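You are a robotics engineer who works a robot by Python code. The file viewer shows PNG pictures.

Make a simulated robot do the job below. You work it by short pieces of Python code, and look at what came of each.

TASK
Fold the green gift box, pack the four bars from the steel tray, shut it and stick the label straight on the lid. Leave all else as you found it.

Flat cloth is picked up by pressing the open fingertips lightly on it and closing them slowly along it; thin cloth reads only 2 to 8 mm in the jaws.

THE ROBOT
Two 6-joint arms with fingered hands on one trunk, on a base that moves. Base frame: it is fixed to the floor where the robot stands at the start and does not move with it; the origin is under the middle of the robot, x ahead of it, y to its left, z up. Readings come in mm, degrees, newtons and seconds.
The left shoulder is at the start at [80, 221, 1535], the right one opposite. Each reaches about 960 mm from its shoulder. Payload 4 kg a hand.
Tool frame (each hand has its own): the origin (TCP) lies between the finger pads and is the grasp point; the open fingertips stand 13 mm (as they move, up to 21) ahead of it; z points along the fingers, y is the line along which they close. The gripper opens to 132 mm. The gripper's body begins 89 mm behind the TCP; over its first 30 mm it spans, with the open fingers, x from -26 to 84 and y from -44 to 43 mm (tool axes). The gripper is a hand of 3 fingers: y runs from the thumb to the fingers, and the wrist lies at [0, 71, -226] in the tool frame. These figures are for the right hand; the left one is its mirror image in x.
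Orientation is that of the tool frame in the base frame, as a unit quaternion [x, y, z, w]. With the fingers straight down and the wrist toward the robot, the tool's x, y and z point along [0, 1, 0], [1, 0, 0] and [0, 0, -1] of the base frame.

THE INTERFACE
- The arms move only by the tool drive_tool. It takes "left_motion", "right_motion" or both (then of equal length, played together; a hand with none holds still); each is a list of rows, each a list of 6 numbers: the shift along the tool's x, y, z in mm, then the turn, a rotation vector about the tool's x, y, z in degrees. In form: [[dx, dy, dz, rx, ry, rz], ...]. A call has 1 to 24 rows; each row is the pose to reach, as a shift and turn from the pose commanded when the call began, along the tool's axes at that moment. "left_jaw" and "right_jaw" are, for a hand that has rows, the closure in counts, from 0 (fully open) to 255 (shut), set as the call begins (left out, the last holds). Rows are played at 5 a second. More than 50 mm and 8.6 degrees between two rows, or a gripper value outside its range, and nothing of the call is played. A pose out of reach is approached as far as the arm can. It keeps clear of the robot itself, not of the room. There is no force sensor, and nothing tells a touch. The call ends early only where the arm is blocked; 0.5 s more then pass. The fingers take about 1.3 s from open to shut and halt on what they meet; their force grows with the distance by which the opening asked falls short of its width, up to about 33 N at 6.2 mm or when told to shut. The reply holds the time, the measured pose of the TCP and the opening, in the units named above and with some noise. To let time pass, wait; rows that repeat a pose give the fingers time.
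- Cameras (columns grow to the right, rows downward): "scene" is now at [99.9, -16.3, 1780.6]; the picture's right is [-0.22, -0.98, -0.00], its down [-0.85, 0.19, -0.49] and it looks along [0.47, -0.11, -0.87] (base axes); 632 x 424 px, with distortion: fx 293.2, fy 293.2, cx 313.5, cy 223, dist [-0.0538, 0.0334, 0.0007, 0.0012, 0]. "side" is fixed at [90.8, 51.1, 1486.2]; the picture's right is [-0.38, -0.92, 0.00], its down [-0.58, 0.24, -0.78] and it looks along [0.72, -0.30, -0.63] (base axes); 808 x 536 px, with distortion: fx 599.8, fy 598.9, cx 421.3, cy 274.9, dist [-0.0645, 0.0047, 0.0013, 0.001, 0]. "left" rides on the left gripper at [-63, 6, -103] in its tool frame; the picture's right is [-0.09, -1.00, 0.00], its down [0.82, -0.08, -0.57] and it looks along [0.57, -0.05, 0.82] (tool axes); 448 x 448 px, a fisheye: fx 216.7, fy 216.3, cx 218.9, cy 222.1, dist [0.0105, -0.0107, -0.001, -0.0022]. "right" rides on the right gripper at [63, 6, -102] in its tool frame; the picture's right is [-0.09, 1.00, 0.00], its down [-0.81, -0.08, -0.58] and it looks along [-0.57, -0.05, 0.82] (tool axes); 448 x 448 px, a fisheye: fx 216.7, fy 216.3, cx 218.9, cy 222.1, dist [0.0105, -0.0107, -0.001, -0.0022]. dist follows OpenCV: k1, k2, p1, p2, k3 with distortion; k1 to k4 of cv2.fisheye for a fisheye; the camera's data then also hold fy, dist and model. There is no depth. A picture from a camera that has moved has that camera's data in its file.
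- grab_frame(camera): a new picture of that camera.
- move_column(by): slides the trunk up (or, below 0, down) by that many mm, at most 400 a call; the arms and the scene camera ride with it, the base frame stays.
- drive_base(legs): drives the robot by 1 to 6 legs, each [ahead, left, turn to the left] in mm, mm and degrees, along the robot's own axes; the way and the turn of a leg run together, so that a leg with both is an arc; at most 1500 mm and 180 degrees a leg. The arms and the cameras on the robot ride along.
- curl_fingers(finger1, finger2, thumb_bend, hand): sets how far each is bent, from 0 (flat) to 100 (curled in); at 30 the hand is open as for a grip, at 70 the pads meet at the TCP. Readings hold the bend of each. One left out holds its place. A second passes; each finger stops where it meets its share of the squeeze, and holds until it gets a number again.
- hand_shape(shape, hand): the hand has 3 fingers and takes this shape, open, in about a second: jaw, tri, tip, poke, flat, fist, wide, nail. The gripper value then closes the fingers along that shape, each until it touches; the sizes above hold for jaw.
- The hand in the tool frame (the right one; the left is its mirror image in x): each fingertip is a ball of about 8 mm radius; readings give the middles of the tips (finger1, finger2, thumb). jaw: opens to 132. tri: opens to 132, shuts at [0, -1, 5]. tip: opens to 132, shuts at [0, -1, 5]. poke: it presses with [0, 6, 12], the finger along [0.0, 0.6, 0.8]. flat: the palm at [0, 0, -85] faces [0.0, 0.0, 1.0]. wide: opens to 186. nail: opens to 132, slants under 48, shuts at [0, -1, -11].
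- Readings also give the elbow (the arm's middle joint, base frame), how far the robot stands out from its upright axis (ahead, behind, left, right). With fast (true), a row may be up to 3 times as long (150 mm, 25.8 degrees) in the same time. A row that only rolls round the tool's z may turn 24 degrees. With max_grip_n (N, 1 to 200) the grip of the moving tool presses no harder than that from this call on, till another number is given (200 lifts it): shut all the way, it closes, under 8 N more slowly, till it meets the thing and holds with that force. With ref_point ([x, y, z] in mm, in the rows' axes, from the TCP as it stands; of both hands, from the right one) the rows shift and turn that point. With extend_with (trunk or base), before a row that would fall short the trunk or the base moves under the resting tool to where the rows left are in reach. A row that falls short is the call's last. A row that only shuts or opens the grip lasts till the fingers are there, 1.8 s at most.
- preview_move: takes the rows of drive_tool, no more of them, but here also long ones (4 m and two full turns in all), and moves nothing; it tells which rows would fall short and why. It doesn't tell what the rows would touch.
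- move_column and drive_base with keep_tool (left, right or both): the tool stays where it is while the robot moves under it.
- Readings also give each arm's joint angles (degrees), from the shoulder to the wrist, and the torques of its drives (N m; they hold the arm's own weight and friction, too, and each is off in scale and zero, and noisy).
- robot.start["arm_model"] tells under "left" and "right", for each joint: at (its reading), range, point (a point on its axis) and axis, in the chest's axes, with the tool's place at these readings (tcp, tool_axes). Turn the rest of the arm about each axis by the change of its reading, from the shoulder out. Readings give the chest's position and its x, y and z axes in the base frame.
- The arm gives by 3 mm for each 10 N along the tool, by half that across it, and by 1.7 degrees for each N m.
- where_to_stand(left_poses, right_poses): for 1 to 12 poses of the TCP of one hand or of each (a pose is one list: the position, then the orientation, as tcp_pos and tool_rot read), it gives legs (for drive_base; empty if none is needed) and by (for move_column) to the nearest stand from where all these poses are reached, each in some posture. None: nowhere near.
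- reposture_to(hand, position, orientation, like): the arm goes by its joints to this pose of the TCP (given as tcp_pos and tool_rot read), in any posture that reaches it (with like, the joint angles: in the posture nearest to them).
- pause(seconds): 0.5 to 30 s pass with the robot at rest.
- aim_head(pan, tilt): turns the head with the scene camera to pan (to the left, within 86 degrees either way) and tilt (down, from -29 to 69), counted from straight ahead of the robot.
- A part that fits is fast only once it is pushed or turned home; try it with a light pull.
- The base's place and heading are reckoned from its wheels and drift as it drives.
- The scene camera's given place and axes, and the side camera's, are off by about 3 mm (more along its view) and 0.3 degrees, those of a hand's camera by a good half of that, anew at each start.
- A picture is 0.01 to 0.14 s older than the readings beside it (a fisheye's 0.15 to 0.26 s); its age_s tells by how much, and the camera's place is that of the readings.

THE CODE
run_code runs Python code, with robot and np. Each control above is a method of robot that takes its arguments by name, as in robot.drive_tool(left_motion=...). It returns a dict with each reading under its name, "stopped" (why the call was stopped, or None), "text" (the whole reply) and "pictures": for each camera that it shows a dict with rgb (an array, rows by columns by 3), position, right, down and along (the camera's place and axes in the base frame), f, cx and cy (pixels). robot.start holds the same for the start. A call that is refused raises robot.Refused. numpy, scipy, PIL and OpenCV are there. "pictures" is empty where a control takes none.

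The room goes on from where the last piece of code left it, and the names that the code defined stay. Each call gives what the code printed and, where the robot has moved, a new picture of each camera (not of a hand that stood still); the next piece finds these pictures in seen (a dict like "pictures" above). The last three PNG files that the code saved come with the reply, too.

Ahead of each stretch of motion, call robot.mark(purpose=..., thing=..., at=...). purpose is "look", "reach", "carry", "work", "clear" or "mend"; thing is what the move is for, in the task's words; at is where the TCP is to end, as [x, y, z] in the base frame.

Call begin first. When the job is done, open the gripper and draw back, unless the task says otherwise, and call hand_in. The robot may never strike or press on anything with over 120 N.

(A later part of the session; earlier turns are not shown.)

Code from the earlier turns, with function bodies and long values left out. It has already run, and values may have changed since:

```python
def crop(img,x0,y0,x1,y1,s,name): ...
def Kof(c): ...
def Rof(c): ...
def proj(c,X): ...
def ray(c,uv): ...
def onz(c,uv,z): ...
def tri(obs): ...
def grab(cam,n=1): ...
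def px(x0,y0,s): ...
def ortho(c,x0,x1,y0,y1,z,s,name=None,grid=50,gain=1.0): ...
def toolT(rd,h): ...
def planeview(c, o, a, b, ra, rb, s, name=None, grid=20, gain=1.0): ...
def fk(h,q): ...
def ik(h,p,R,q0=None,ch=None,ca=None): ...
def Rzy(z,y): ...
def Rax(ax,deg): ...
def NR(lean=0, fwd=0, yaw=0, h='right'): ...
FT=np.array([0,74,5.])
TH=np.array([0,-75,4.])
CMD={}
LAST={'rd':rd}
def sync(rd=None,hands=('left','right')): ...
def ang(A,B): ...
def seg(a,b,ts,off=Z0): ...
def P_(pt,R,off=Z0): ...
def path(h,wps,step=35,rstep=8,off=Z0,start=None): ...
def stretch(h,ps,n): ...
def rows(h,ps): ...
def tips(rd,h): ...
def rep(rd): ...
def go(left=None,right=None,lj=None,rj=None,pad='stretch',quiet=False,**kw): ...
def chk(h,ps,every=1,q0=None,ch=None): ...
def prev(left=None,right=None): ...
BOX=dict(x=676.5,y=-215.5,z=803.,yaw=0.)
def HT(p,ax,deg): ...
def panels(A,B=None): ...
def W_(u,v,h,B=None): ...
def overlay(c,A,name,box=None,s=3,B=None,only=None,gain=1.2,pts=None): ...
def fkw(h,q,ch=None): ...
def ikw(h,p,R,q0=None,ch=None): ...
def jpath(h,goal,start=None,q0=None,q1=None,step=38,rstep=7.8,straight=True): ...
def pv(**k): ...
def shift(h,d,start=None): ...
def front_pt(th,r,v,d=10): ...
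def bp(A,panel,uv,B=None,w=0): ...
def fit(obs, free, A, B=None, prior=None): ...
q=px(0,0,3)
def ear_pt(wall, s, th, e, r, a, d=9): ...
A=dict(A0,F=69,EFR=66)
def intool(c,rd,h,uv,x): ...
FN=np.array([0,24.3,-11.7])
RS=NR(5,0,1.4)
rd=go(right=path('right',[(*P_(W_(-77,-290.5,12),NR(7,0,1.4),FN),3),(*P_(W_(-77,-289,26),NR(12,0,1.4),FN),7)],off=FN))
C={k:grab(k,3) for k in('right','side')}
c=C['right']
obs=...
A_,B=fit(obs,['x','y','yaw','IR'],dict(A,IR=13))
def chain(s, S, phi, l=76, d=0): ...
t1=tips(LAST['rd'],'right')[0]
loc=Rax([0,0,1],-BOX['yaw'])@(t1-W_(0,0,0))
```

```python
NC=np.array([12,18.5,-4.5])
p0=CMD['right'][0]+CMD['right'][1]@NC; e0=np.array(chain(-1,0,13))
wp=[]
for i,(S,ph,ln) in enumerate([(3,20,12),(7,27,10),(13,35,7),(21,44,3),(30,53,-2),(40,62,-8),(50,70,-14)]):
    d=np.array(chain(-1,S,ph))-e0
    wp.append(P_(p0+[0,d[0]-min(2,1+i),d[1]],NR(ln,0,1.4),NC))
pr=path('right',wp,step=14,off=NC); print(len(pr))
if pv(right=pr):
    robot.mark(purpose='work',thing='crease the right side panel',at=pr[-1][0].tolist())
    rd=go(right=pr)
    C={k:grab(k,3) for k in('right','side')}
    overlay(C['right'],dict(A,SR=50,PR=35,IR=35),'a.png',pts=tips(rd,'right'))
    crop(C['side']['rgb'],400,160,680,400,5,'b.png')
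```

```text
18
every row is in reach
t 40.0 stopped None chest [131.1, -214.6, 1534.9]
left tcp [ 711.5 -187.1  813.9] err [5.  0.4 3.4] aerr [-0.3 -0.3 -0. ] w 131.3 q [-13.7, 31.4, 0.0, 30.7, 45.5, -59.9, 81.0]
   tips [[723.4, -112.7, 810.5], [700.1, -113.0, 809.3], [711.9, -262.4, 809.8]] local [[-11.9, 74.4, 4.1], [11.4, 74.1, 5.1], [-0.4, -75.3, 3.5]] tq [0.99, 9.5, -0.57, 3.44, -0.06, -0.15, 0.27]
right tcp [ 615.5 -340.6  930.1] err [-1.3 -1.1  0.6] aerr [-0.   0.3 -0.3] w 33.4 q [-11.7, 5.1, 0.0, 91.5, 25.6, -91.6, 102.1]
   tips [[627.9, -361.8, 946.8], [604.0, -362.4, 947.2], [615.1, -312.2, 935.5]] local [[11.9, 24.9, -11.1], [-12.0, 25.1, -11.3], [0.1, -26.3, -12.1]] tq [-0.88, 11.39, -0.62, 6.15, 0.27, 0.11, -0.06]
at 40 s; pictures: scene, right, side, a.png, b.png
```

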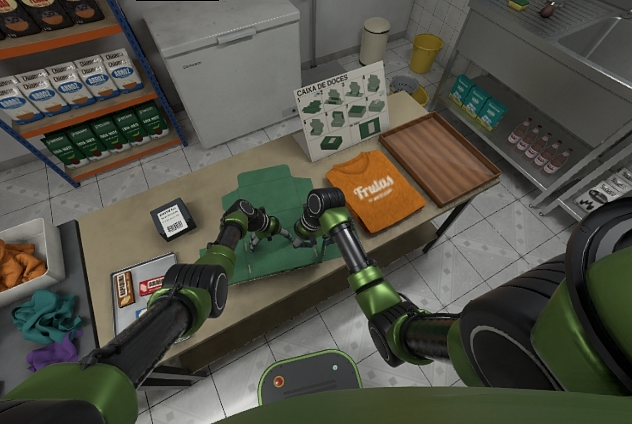

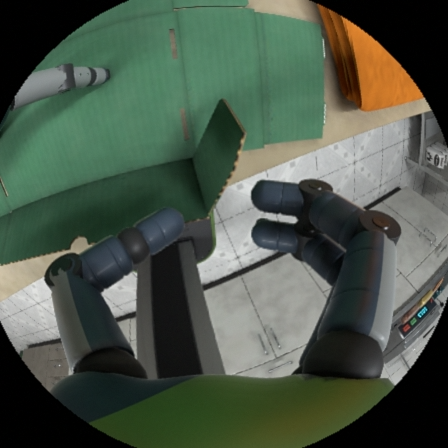

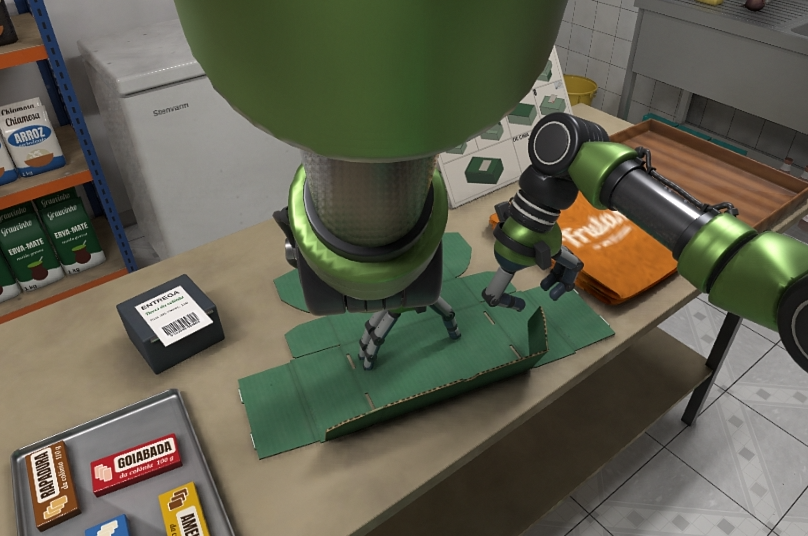

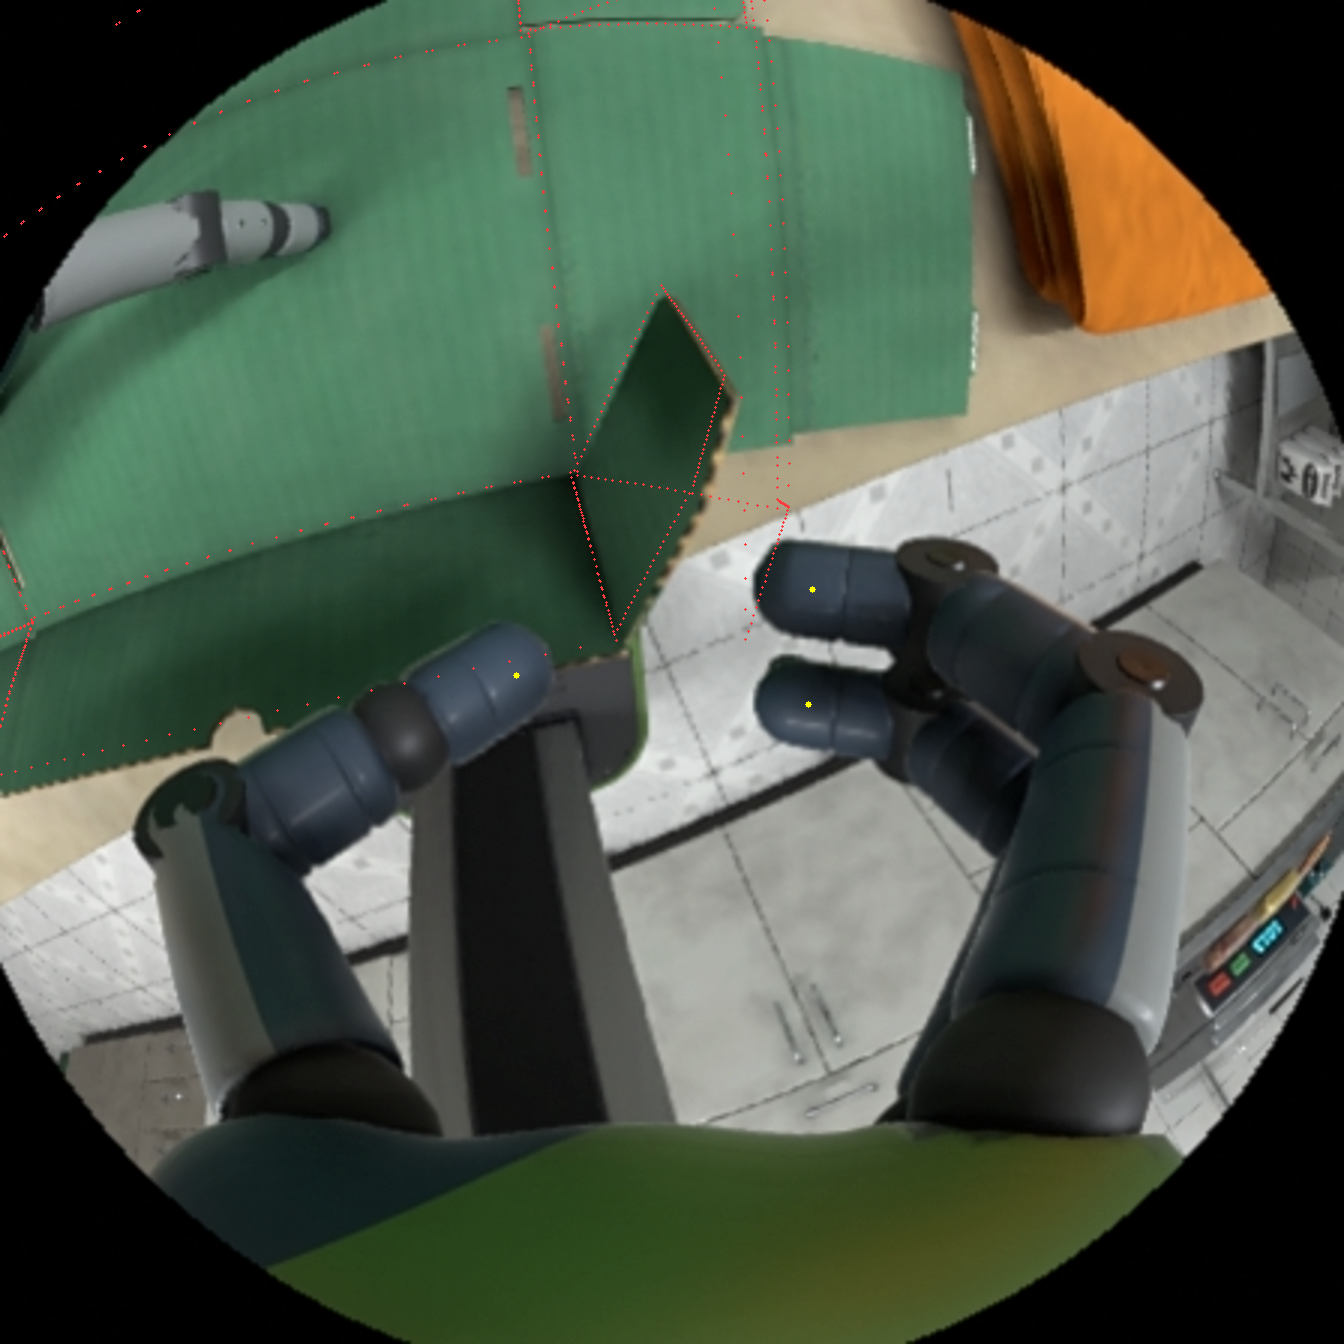

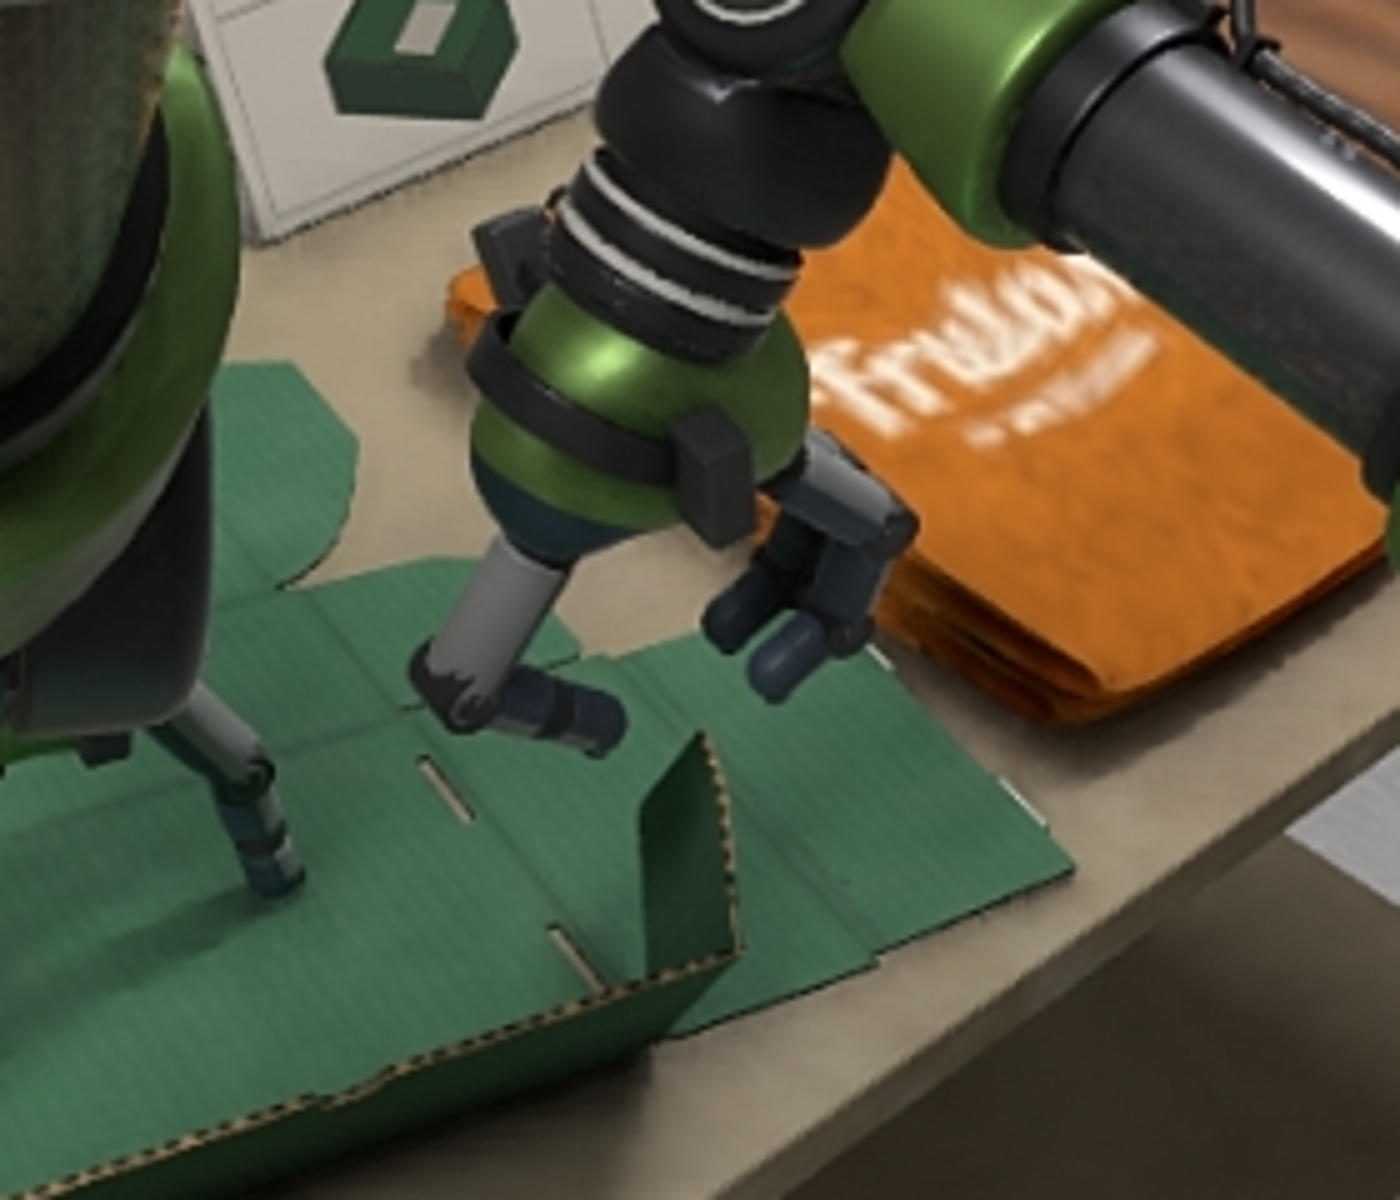

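```python
c=C['right']
obs=[(c,'SR',(-82.5,-206),q(792,442)),(c,'SR',(82.5,-206),q(760,27)),(c,'IR',(76.5,-289),q(961,72)),(c,'IR',(-76.5,-289),q(967,414)),(c,'base',(42.5,-120.5),q(520,131)),(c,'base',(-42.5,-120.5),q(554,374)),(c,'base',(-81,-124),q(574,474)),(c,'F',(-160,-123.5),q(630,652)),(c,'EFR',(-143,-201),q(735,398)),(c,'EFR',(-85,-201),q(664,293))]
A,B=fit(obs,['x','y','yaw','F','EFR'],A); BOX.update(B)
for uv in [(1270,298),(1100,390),(960,440),(800,510),(700,555),(200,780),(10,900)]: print(onz(c,q(*uv),800))
for uv in [(700,325),(640,354),(560,408),(480,460),(380,527)]: print('side',onz(C['side'],uv,800))
print(W_(-76.5,-289,0))
```

```text
{'x': 686.5, 'y': -216.1, 'yaw': 1.5, 'F': 64.0, 'EFR': 68.1} rms 1.44 max 3.3
[ 716.8 -812.4  800. ]
[ 630.3 -607.   800. ]
[ 604.1 -510.9  800. ]
[ 578.6 -429.9  800. ]
[ 565.1 -385.6  800. ]
[ 502.6 -135.   800. ]
[430.1 102.7 800. ]
side [ 577.7 -652.9  800. ]
side [ 562.8 -516.1  800. ]
side [ 520.6 -340.8  800. ]
side [ 487.2 -195.8  800. ]
side [448.5 -42.  800. ]
[ 617.8 -507.   802. ]
at 40 s; pictures: none, as the robot has not moved
```

```python
rd=robot.hand_shape(shape='jaw',hand='right'); LAST['rd']=rd
RQ=NR(-3,52,5)
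g=P_([556,-492,835],RQ,TH)
pr=jpath('right',g); pr+=path('right',[(*P_([558,-492,787],RQ,TH),20)],start=pr[-1])
for p,R in pr: print(p+R@TH,p+R@FT)
n=len(pr)
pl=[CMD['left']]*2+seg(CMD['left'],shift('left',[-42,0,0]),(1-np.cos(np.pi*np.arange(1,n-3)/(n-4)))/2); pl+=[pl[-1]]*2
print(pv(left=pl,right=pr))
```

```text
[ 605.9 -289.6  902.4] [ 615.9 -435.7  929.7]
[ 597.5 -311.6  897.4] [ 612.7 -458.6  916.7]
[ 589.7 -333.9  892.3] [ 608.9 -481.2  904. ]
[ 582.6 -356.4  886.7] [ 604.5 -503.7  891.8]
[ 576.2 -379.   880.4] [ 599.6 -526.1  880.4]
[ 570.4 -401.6  873.3] [ 594.1 -548.7  870. ]
[ 565.4 -424.2  865.2] [ 587.9 -571.4  860.6]
[ 561.2 -446.7  856.1] [ 580.9 -594.4  852.4]
[ 558.1 -469.3  846. ] [ 572.9 -617.5  845.3]
[ 556. -492.  835.] [ 563.6 -640.7  839.2]
[ 556.7 -492.   819. ] [ 564.3 -640.7  823.2]
[ 557.3 -492.   803. ] [ 565.  -640.7  807.2]
[ 558. -492.  787.] [ 565.6 -640.7  791.2]
every row is in reach
True
at 41 s; pictures: scene, right, side
```

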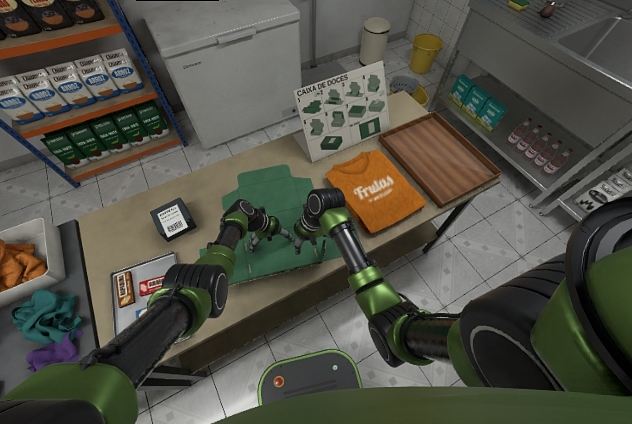

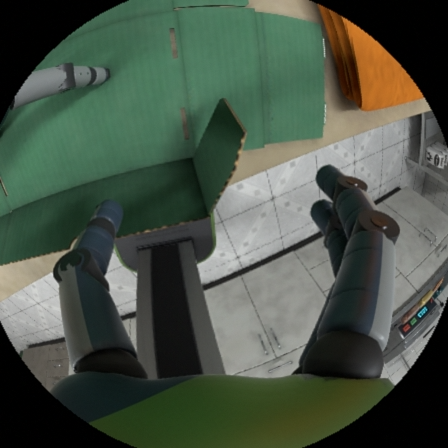

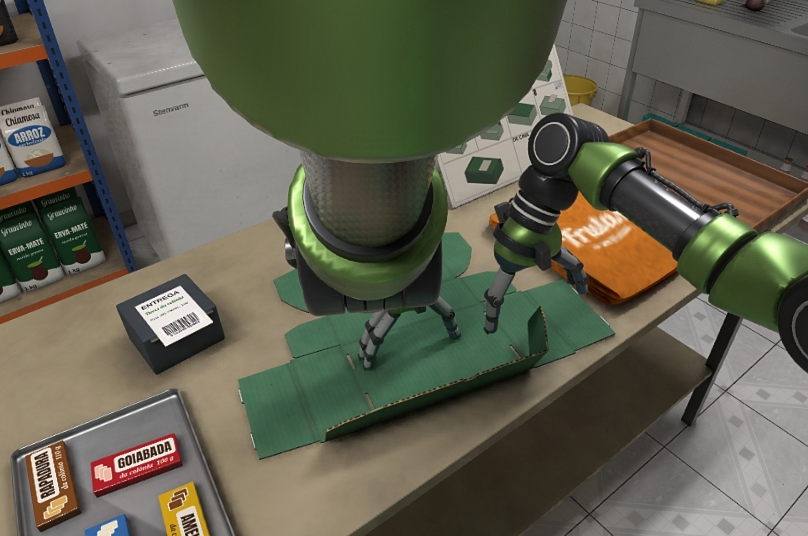

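```python
bump=[12,22,28,30,28,22,15,8,3,0,0,0,0]
pr=[(p+[0,0,b],R) for (p,R),b in zip(pr,bump)]; pr+=[pr[-1]]*2
pl=[CMD['left']]*4+seg(CMD['left'],shift('left',[-42,0,0]),(1-np.cos(np.pi*np.arange(1,12)/11))/2)
if pv(left=pl,right=pr):
    robot.mark(purpose='work',thing='slide the blank so the right side panel overhangs',at=pl[-1][0].tolist())
    rd=go(pl,pr)
    BOX['x']-=42
    C={k:grab(k,3) for k in('right','side','left')}
    overlay(C['right'],A,'a.png',pts=tips(rd,'right'))
    overlay(C['left'],A,'b.png',pts=tips(rd,'left'))
```

```text
every row is in reach
t 44.8 stopped None chest [130.6, -216.0, 1534.7]
left tcp [ 670.3 -187.6  814.2] err [ 5.8 -0.1  3.7] aerr [-0.3 -0.6  0.2] w 132.1 q [-14.9, 20.2, 0.0, 49.3, 42.9, -64.2, 87.7]
   tips [[681.9, -113.1, 810.8], [657.7, -115.0, 808.7], [671.0, -262.9, 810.1]] local [[-11.9, 74.4, 4.1], [12.4, 72.6, 6.0], [-0.4, -75.3, 3.5]] tq [1.07, 6.12, -0.74, 2.19, 0.01, -0.93, 0.51]
right tcp [ 559.3 -568.1  791. ] err [ 1.  -1.2 -0.9] aerr [-0.1  0.1 -0.2] w 131.8 q [49.2, -4.4, 0.0, 59.9, 61.2, -79.6, -8.9]
   tips [[573.4, -641.9, 799.8], [559.2, -642.3, 780.3], [559.2, -493.2, 785.6]] local [[11.6, 74.6, 4.7], [-12.5, 73.7, 5.6], [-0.3, -75.0, 4.2]] tq [-1.03, 6.29, -0.64, 4.27, 0.79, -0.37, -0.19]
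at 45 s; pictures: scene, right, left, side, a.png, b.png
```

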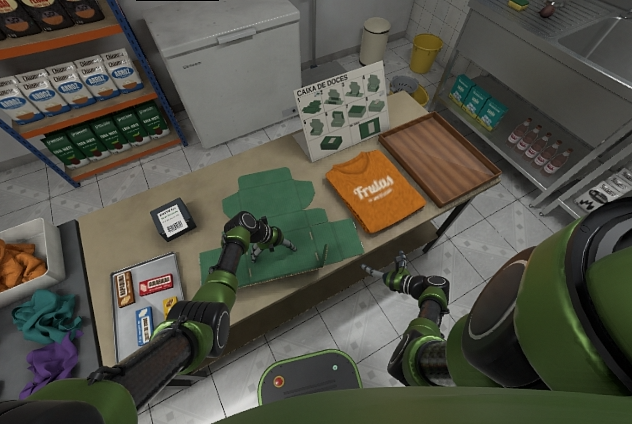

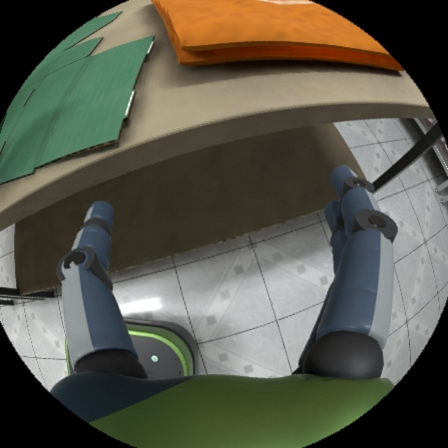

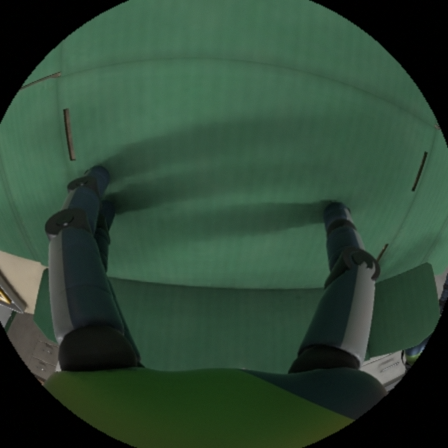

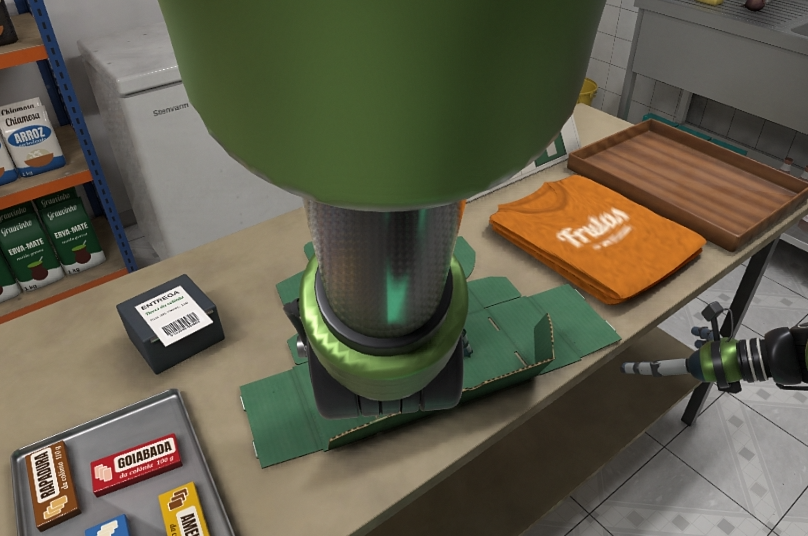

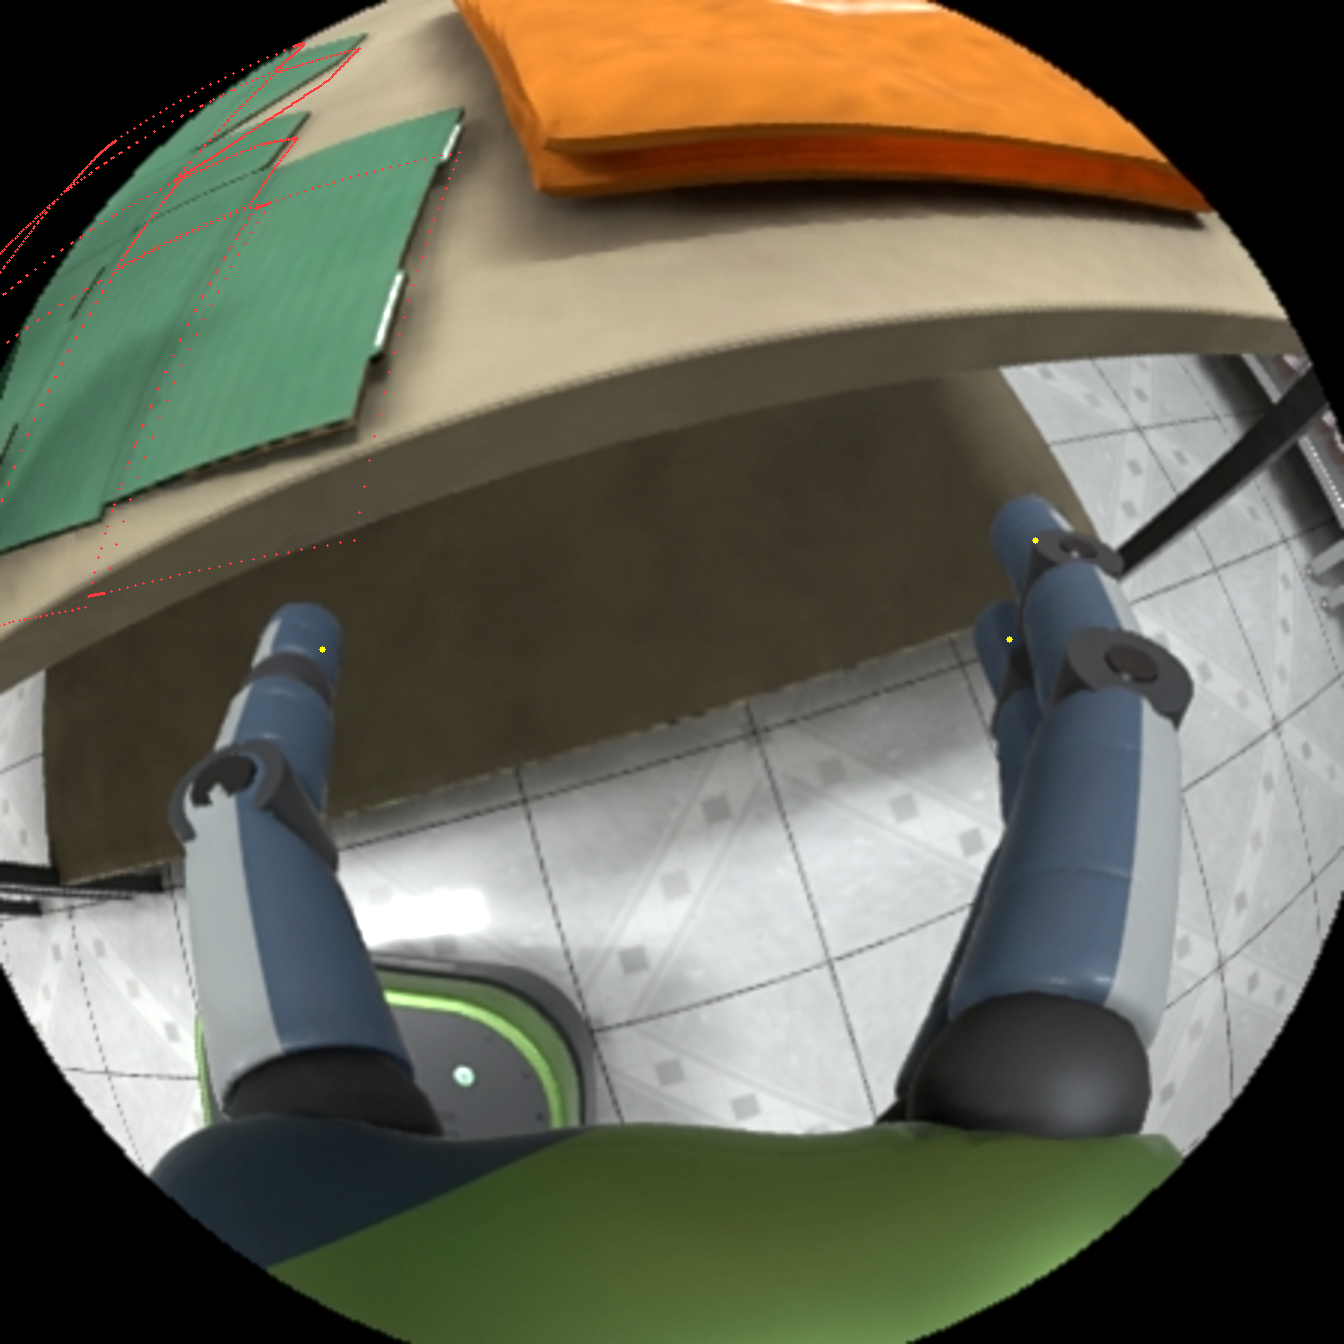

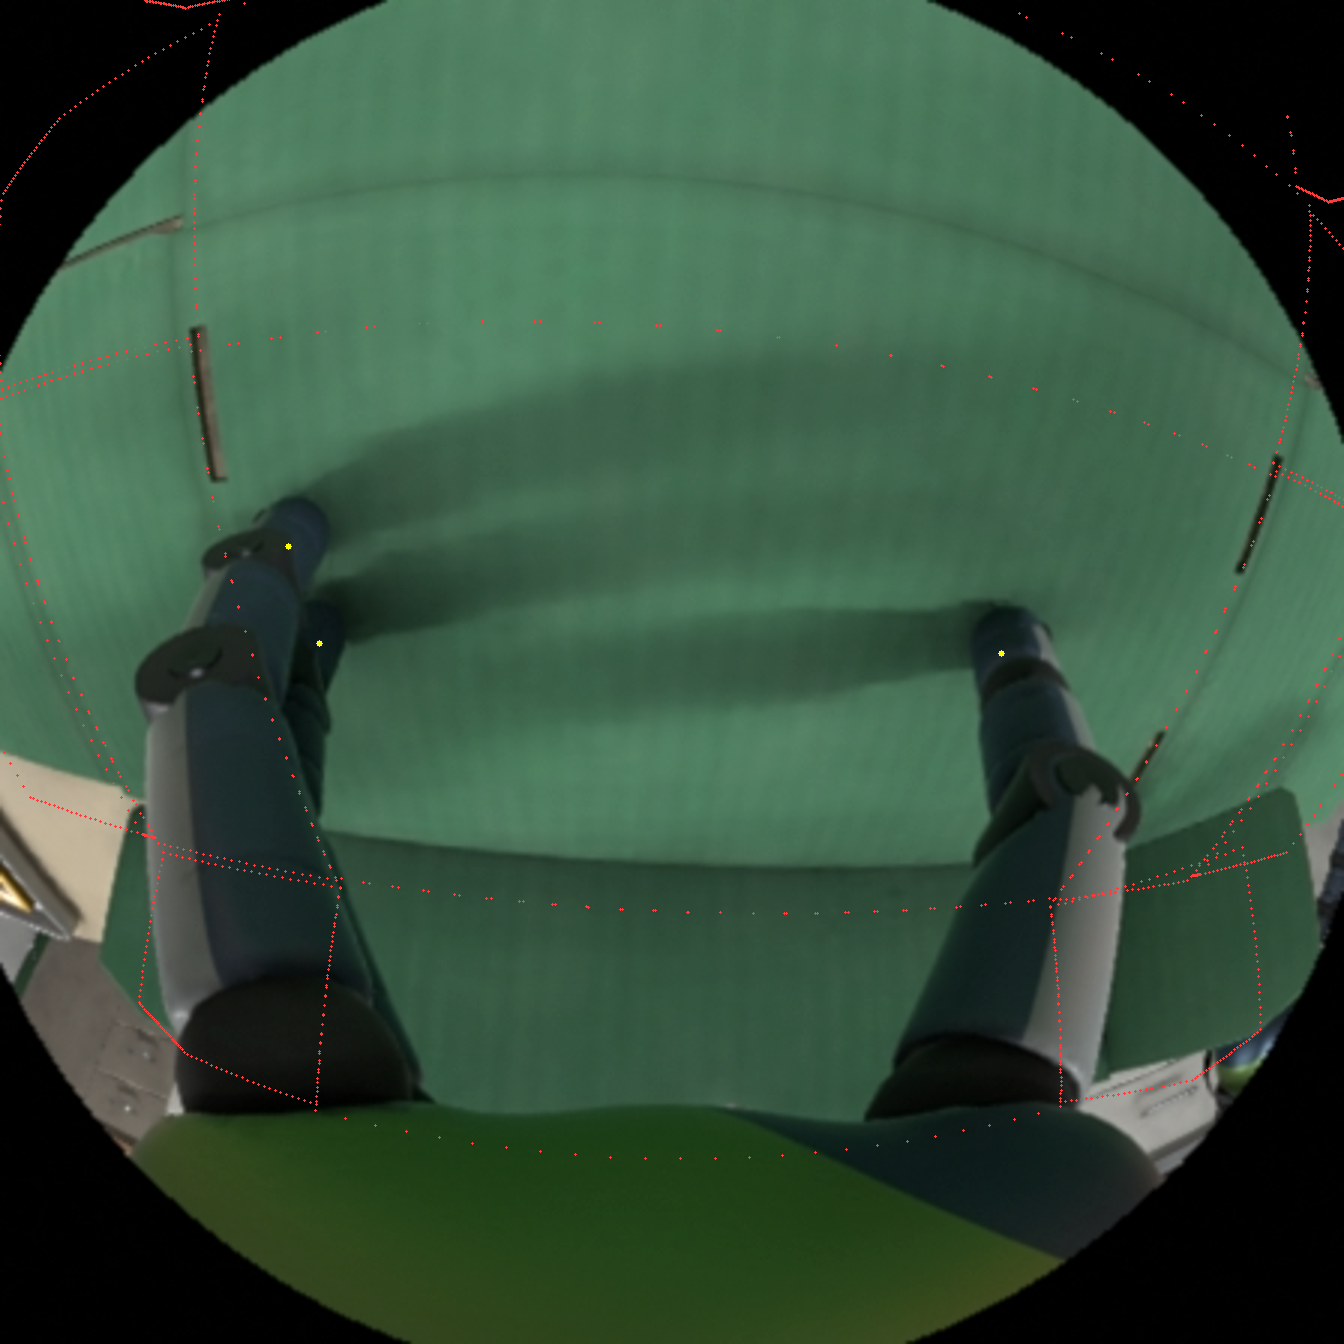

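```python
c=C['left']
obs=[(c,'base',(59,120.5),q(198,328)),(c,'base',(26,120.5),q(218,481)),(c,'base',(59,-120.5),q(1278,456)),(c,'base',(26,-120.5),q(1240,572)),(c,'base',(-26,-120.5),q(1161,733))]
A_,B=fit(obs,['x','y','yaw'],A)
c=C['right']
obs=[(c,'IR',(76.5,-289),q(461,108)),(c,'IR',(-76.5,-289),q(353,418)),(c,'SR',(-82.5,-206),q(101,516))]
fit(obs,['x','y','yaw'],A); BOX.update(B)
robot.mark(purpose='mend',thing='grip the base with the finger pads',at=(CMD['left'][0]+[0,0,6]).tolist())
rd=go(left=path('left',[shift('left',[4,-5,7])],step=4))
rd=robot.curl_fingers(finger1=22,finger2=22,thumb_bend=22,hand='left'); LAST['rd']=rd; rep(rd)
C['left']=grab('left',3); overlay(C['left'],A,'a.png',pts=tips(rd,'left'))
```

```text
{'x': 671.1, 'y': -215.8, 'yaw': 1.7} rms 1.54 max 2.3
{'x': 674.2, 'y': -209.8, 'yaw': 1.7} rms 2.11 max 4.6
t 46.8 stopped None chest [132.1, -215.2, 1535.0]
left tcp [ 669.7 -191.6  817.9] err [1.2 0.9 0.4] aerr [ 0.  -0.   0.1] w 131.7 q [-15.5, 20.3, 0.0, 49.9, 42.2, -64.7, 88.9]
   tips [[681.5, -117.1, 814.8], [658.1, -117.4, 814.6], [670.3, -266.8, 813.3]] local [[-11.9, 74.4, 4.1], [11.5, 74.2, 4.3], [-0.4, -75.3, 3.5]] tq [1.57, 11.86, -0.77, 8.54, 0.58, -0.26, 0.26]
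right tcp [ 558.8 -567.1  791.6] err [ 0.5 -0.2 -0.3] aerr [ 0.  -0.  -0.2] w 131.8 q [49.1, -4.5, 0.0, 60.0, 61.2, -79.6, -8.9]
   tips [[572.8, -640.9, 800.2], [558.7, -641.3, 780.6], [558.8, -492.2, 786.4]] local [[11.6, 74.6, 4.7], [-12.5, 73.7, 5.6], [-0.3, -75.0, 4.2]] tq [-0.68, 7.12, -0.44, 4.17, 0.7, -0.47, -0.23]
t 47.7 stopped None chest [132.1, -215.2, 1535.0]
left tcp [ 669.3 -191.5  817.7] err [0.8 1.  0.2] aerr [ 0.  -0.   0.1] w 150.6 q [-15.5, 20.2, 0.0, 49.9, 42.2, -64.7, 89.0]
   tips [[681.1, -109.7, 817.4], [656.9, -109.6, 816.6], [669.4, -274.5, 815.7]] local [[-12.0, 81.8, 1.4], [12.2, 81.9, 2.2], [0.1, -83.0, 0.8]] tq [1.31, 12.18, -0.6, 8.1, 0.69, -0.16, 0.23]
right tcp [ 558.8 -567.1  791.5] err [ 0.5 -0.2 -0.4] aerr [-0.1  0.1 -0.2] w 131.8 q [49.1, -4.5, 0.0, 60.0, 61.2, -79.6, -8.9]
   tips [[572.9, -640.9, 800.3], [558.7, -641.3, 780.8], [558.7, -492.2, 786.1]] local [[11.6, 74.6, 4.7], [-12.5, 73.7, 5.6], [-0.3, -75.0, 4.2]] tq [-0.78, 6.88, -0.58, 4.25, 0.72, -0.46, -0.25]
at 48 s; pictures: scene, left, side, a.png
```

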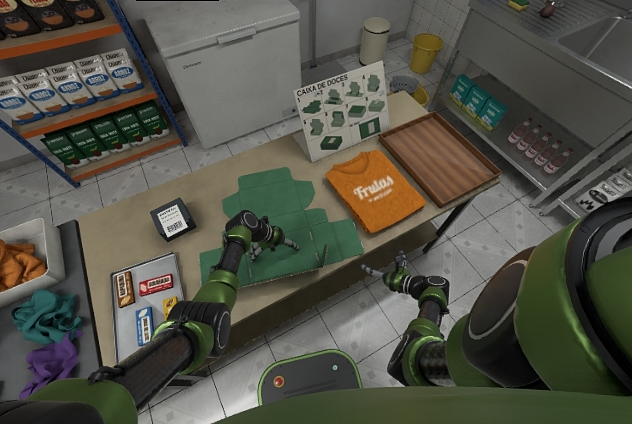

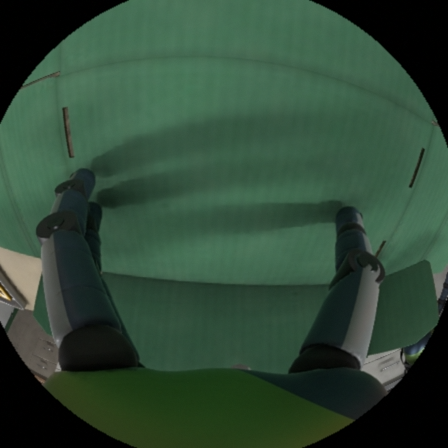

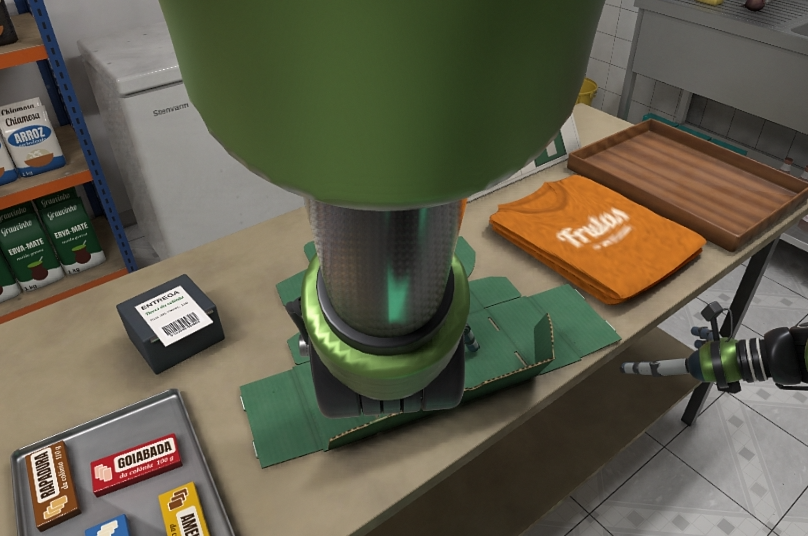

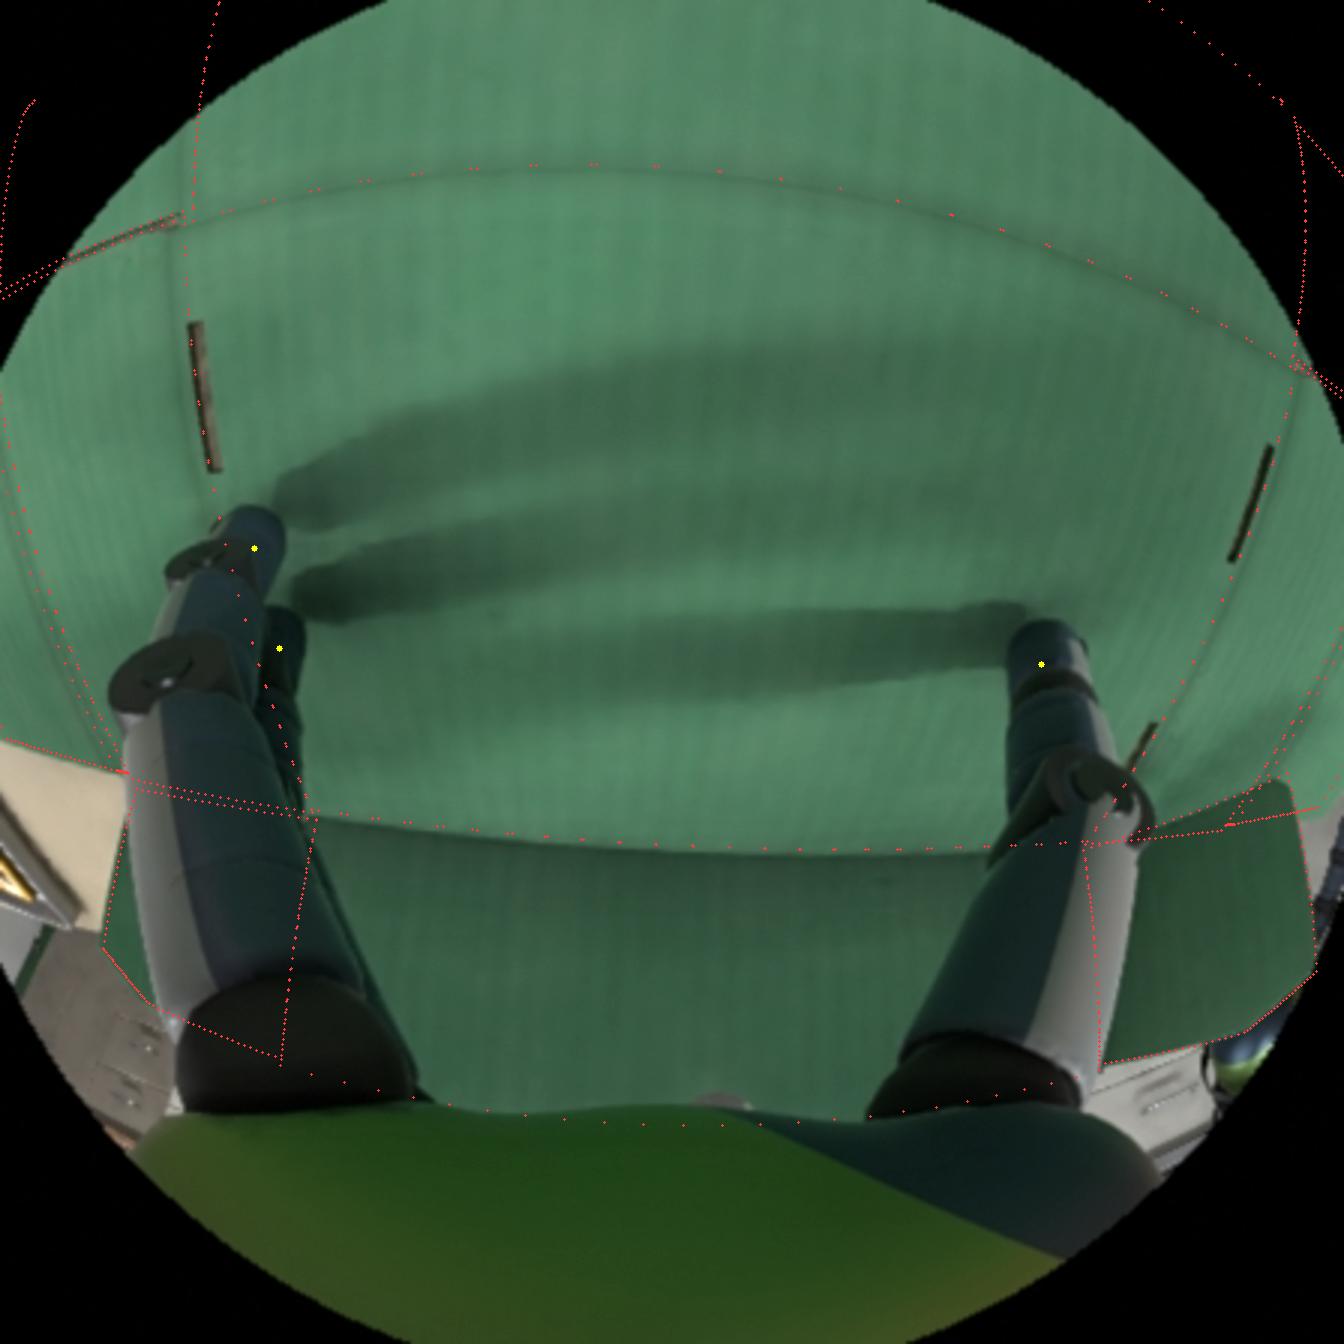

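```python
rd=robot.curl_fingers(finger1=14,finger2=14,thumb_bend=14,hand='left'); LAST['rd']=rd; sync(rd,['left'])
tz=tips(rd,'left'); print(tz,rd['left_fingertips'])
dz=805.5-tz[:,2].mean()
p,R=CMD['left']; R=NR(0,0,0,'left')
pl=path('left',[(p+[0,-2,dz],R)],step=4)
pl+=seg(pl[-1],shift('left',[-30,0,0],pl[-1]),(1-np.cos(np.pi*np.arange(1,9)/8))/2)
robot.mark(purpose='work',thing='slide the blank so the right side panel overhangs',at=pl[-1][0].tolist())
rd=go(left=pl)
BOX['x']-=29
C={k:grab(k,3) for k in('right','side','left')}
overlay(C['right'],A,'a.png',pts=tips(rd,'right'))
overlay(C['left'],A,'b.png',pts=tips(rd,'left'))
```

```text
[[ 681.  -100.9  821.9]
 [ 656.8 -100.5  821.1]
 [ 669.8 -282.5  821.3]] [[-11.9, 90.6, -2.9], [12.3, 91.1, -2.1], [-0.3, -90.9, -4.9]]
t 51.8 stopped None chest [130.6, -214.6, 1535.4]
left tcp [ 642.6 -192.9  804.8] err [3.3 0.6 3. ] aerr [-0.2 -0.5  0.1] w 167.6 q [-16.2, 16.0, 0.0, 53.8, 43.5, -63.8, 88.5]
   tips [[654.1, -101.7, 809.0], [630.2, -99.6, 809.3], [643.0, -283.8, 809.1]] local [[-11.7, 91.2, -4.5], [12.2, 93.3, -5.0], [-0.3, -90.9, -3.9]] tq [-0.82, 5.89, -0.54, 3.71, 0.27, -0.79, 0.51]
right tcp [ 558.6 -566.9  791.5] err [ 0.3  0.  -0.4] aerr [-0.1  0.1 -0.3] w 131.8 q [49.1, -4.5, 0.0, 59.9, 61.3, -79.5, -8.9]
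   tips [[572.5, -640.7, 800.2], [558.4, -641.1, 780.7], [558.6, -492.0, 786.2]] local [[11.6, 74.6, 4.7], [-12.5, 73.7, 5.6], [-0.3, -75.0, 4.2]] tq [-0.65, 6.92, -0.53, 4.36, 0.72, -0.46, -0.25]
at 52 s; pictures: scene, left, side, a.png, b.png
```

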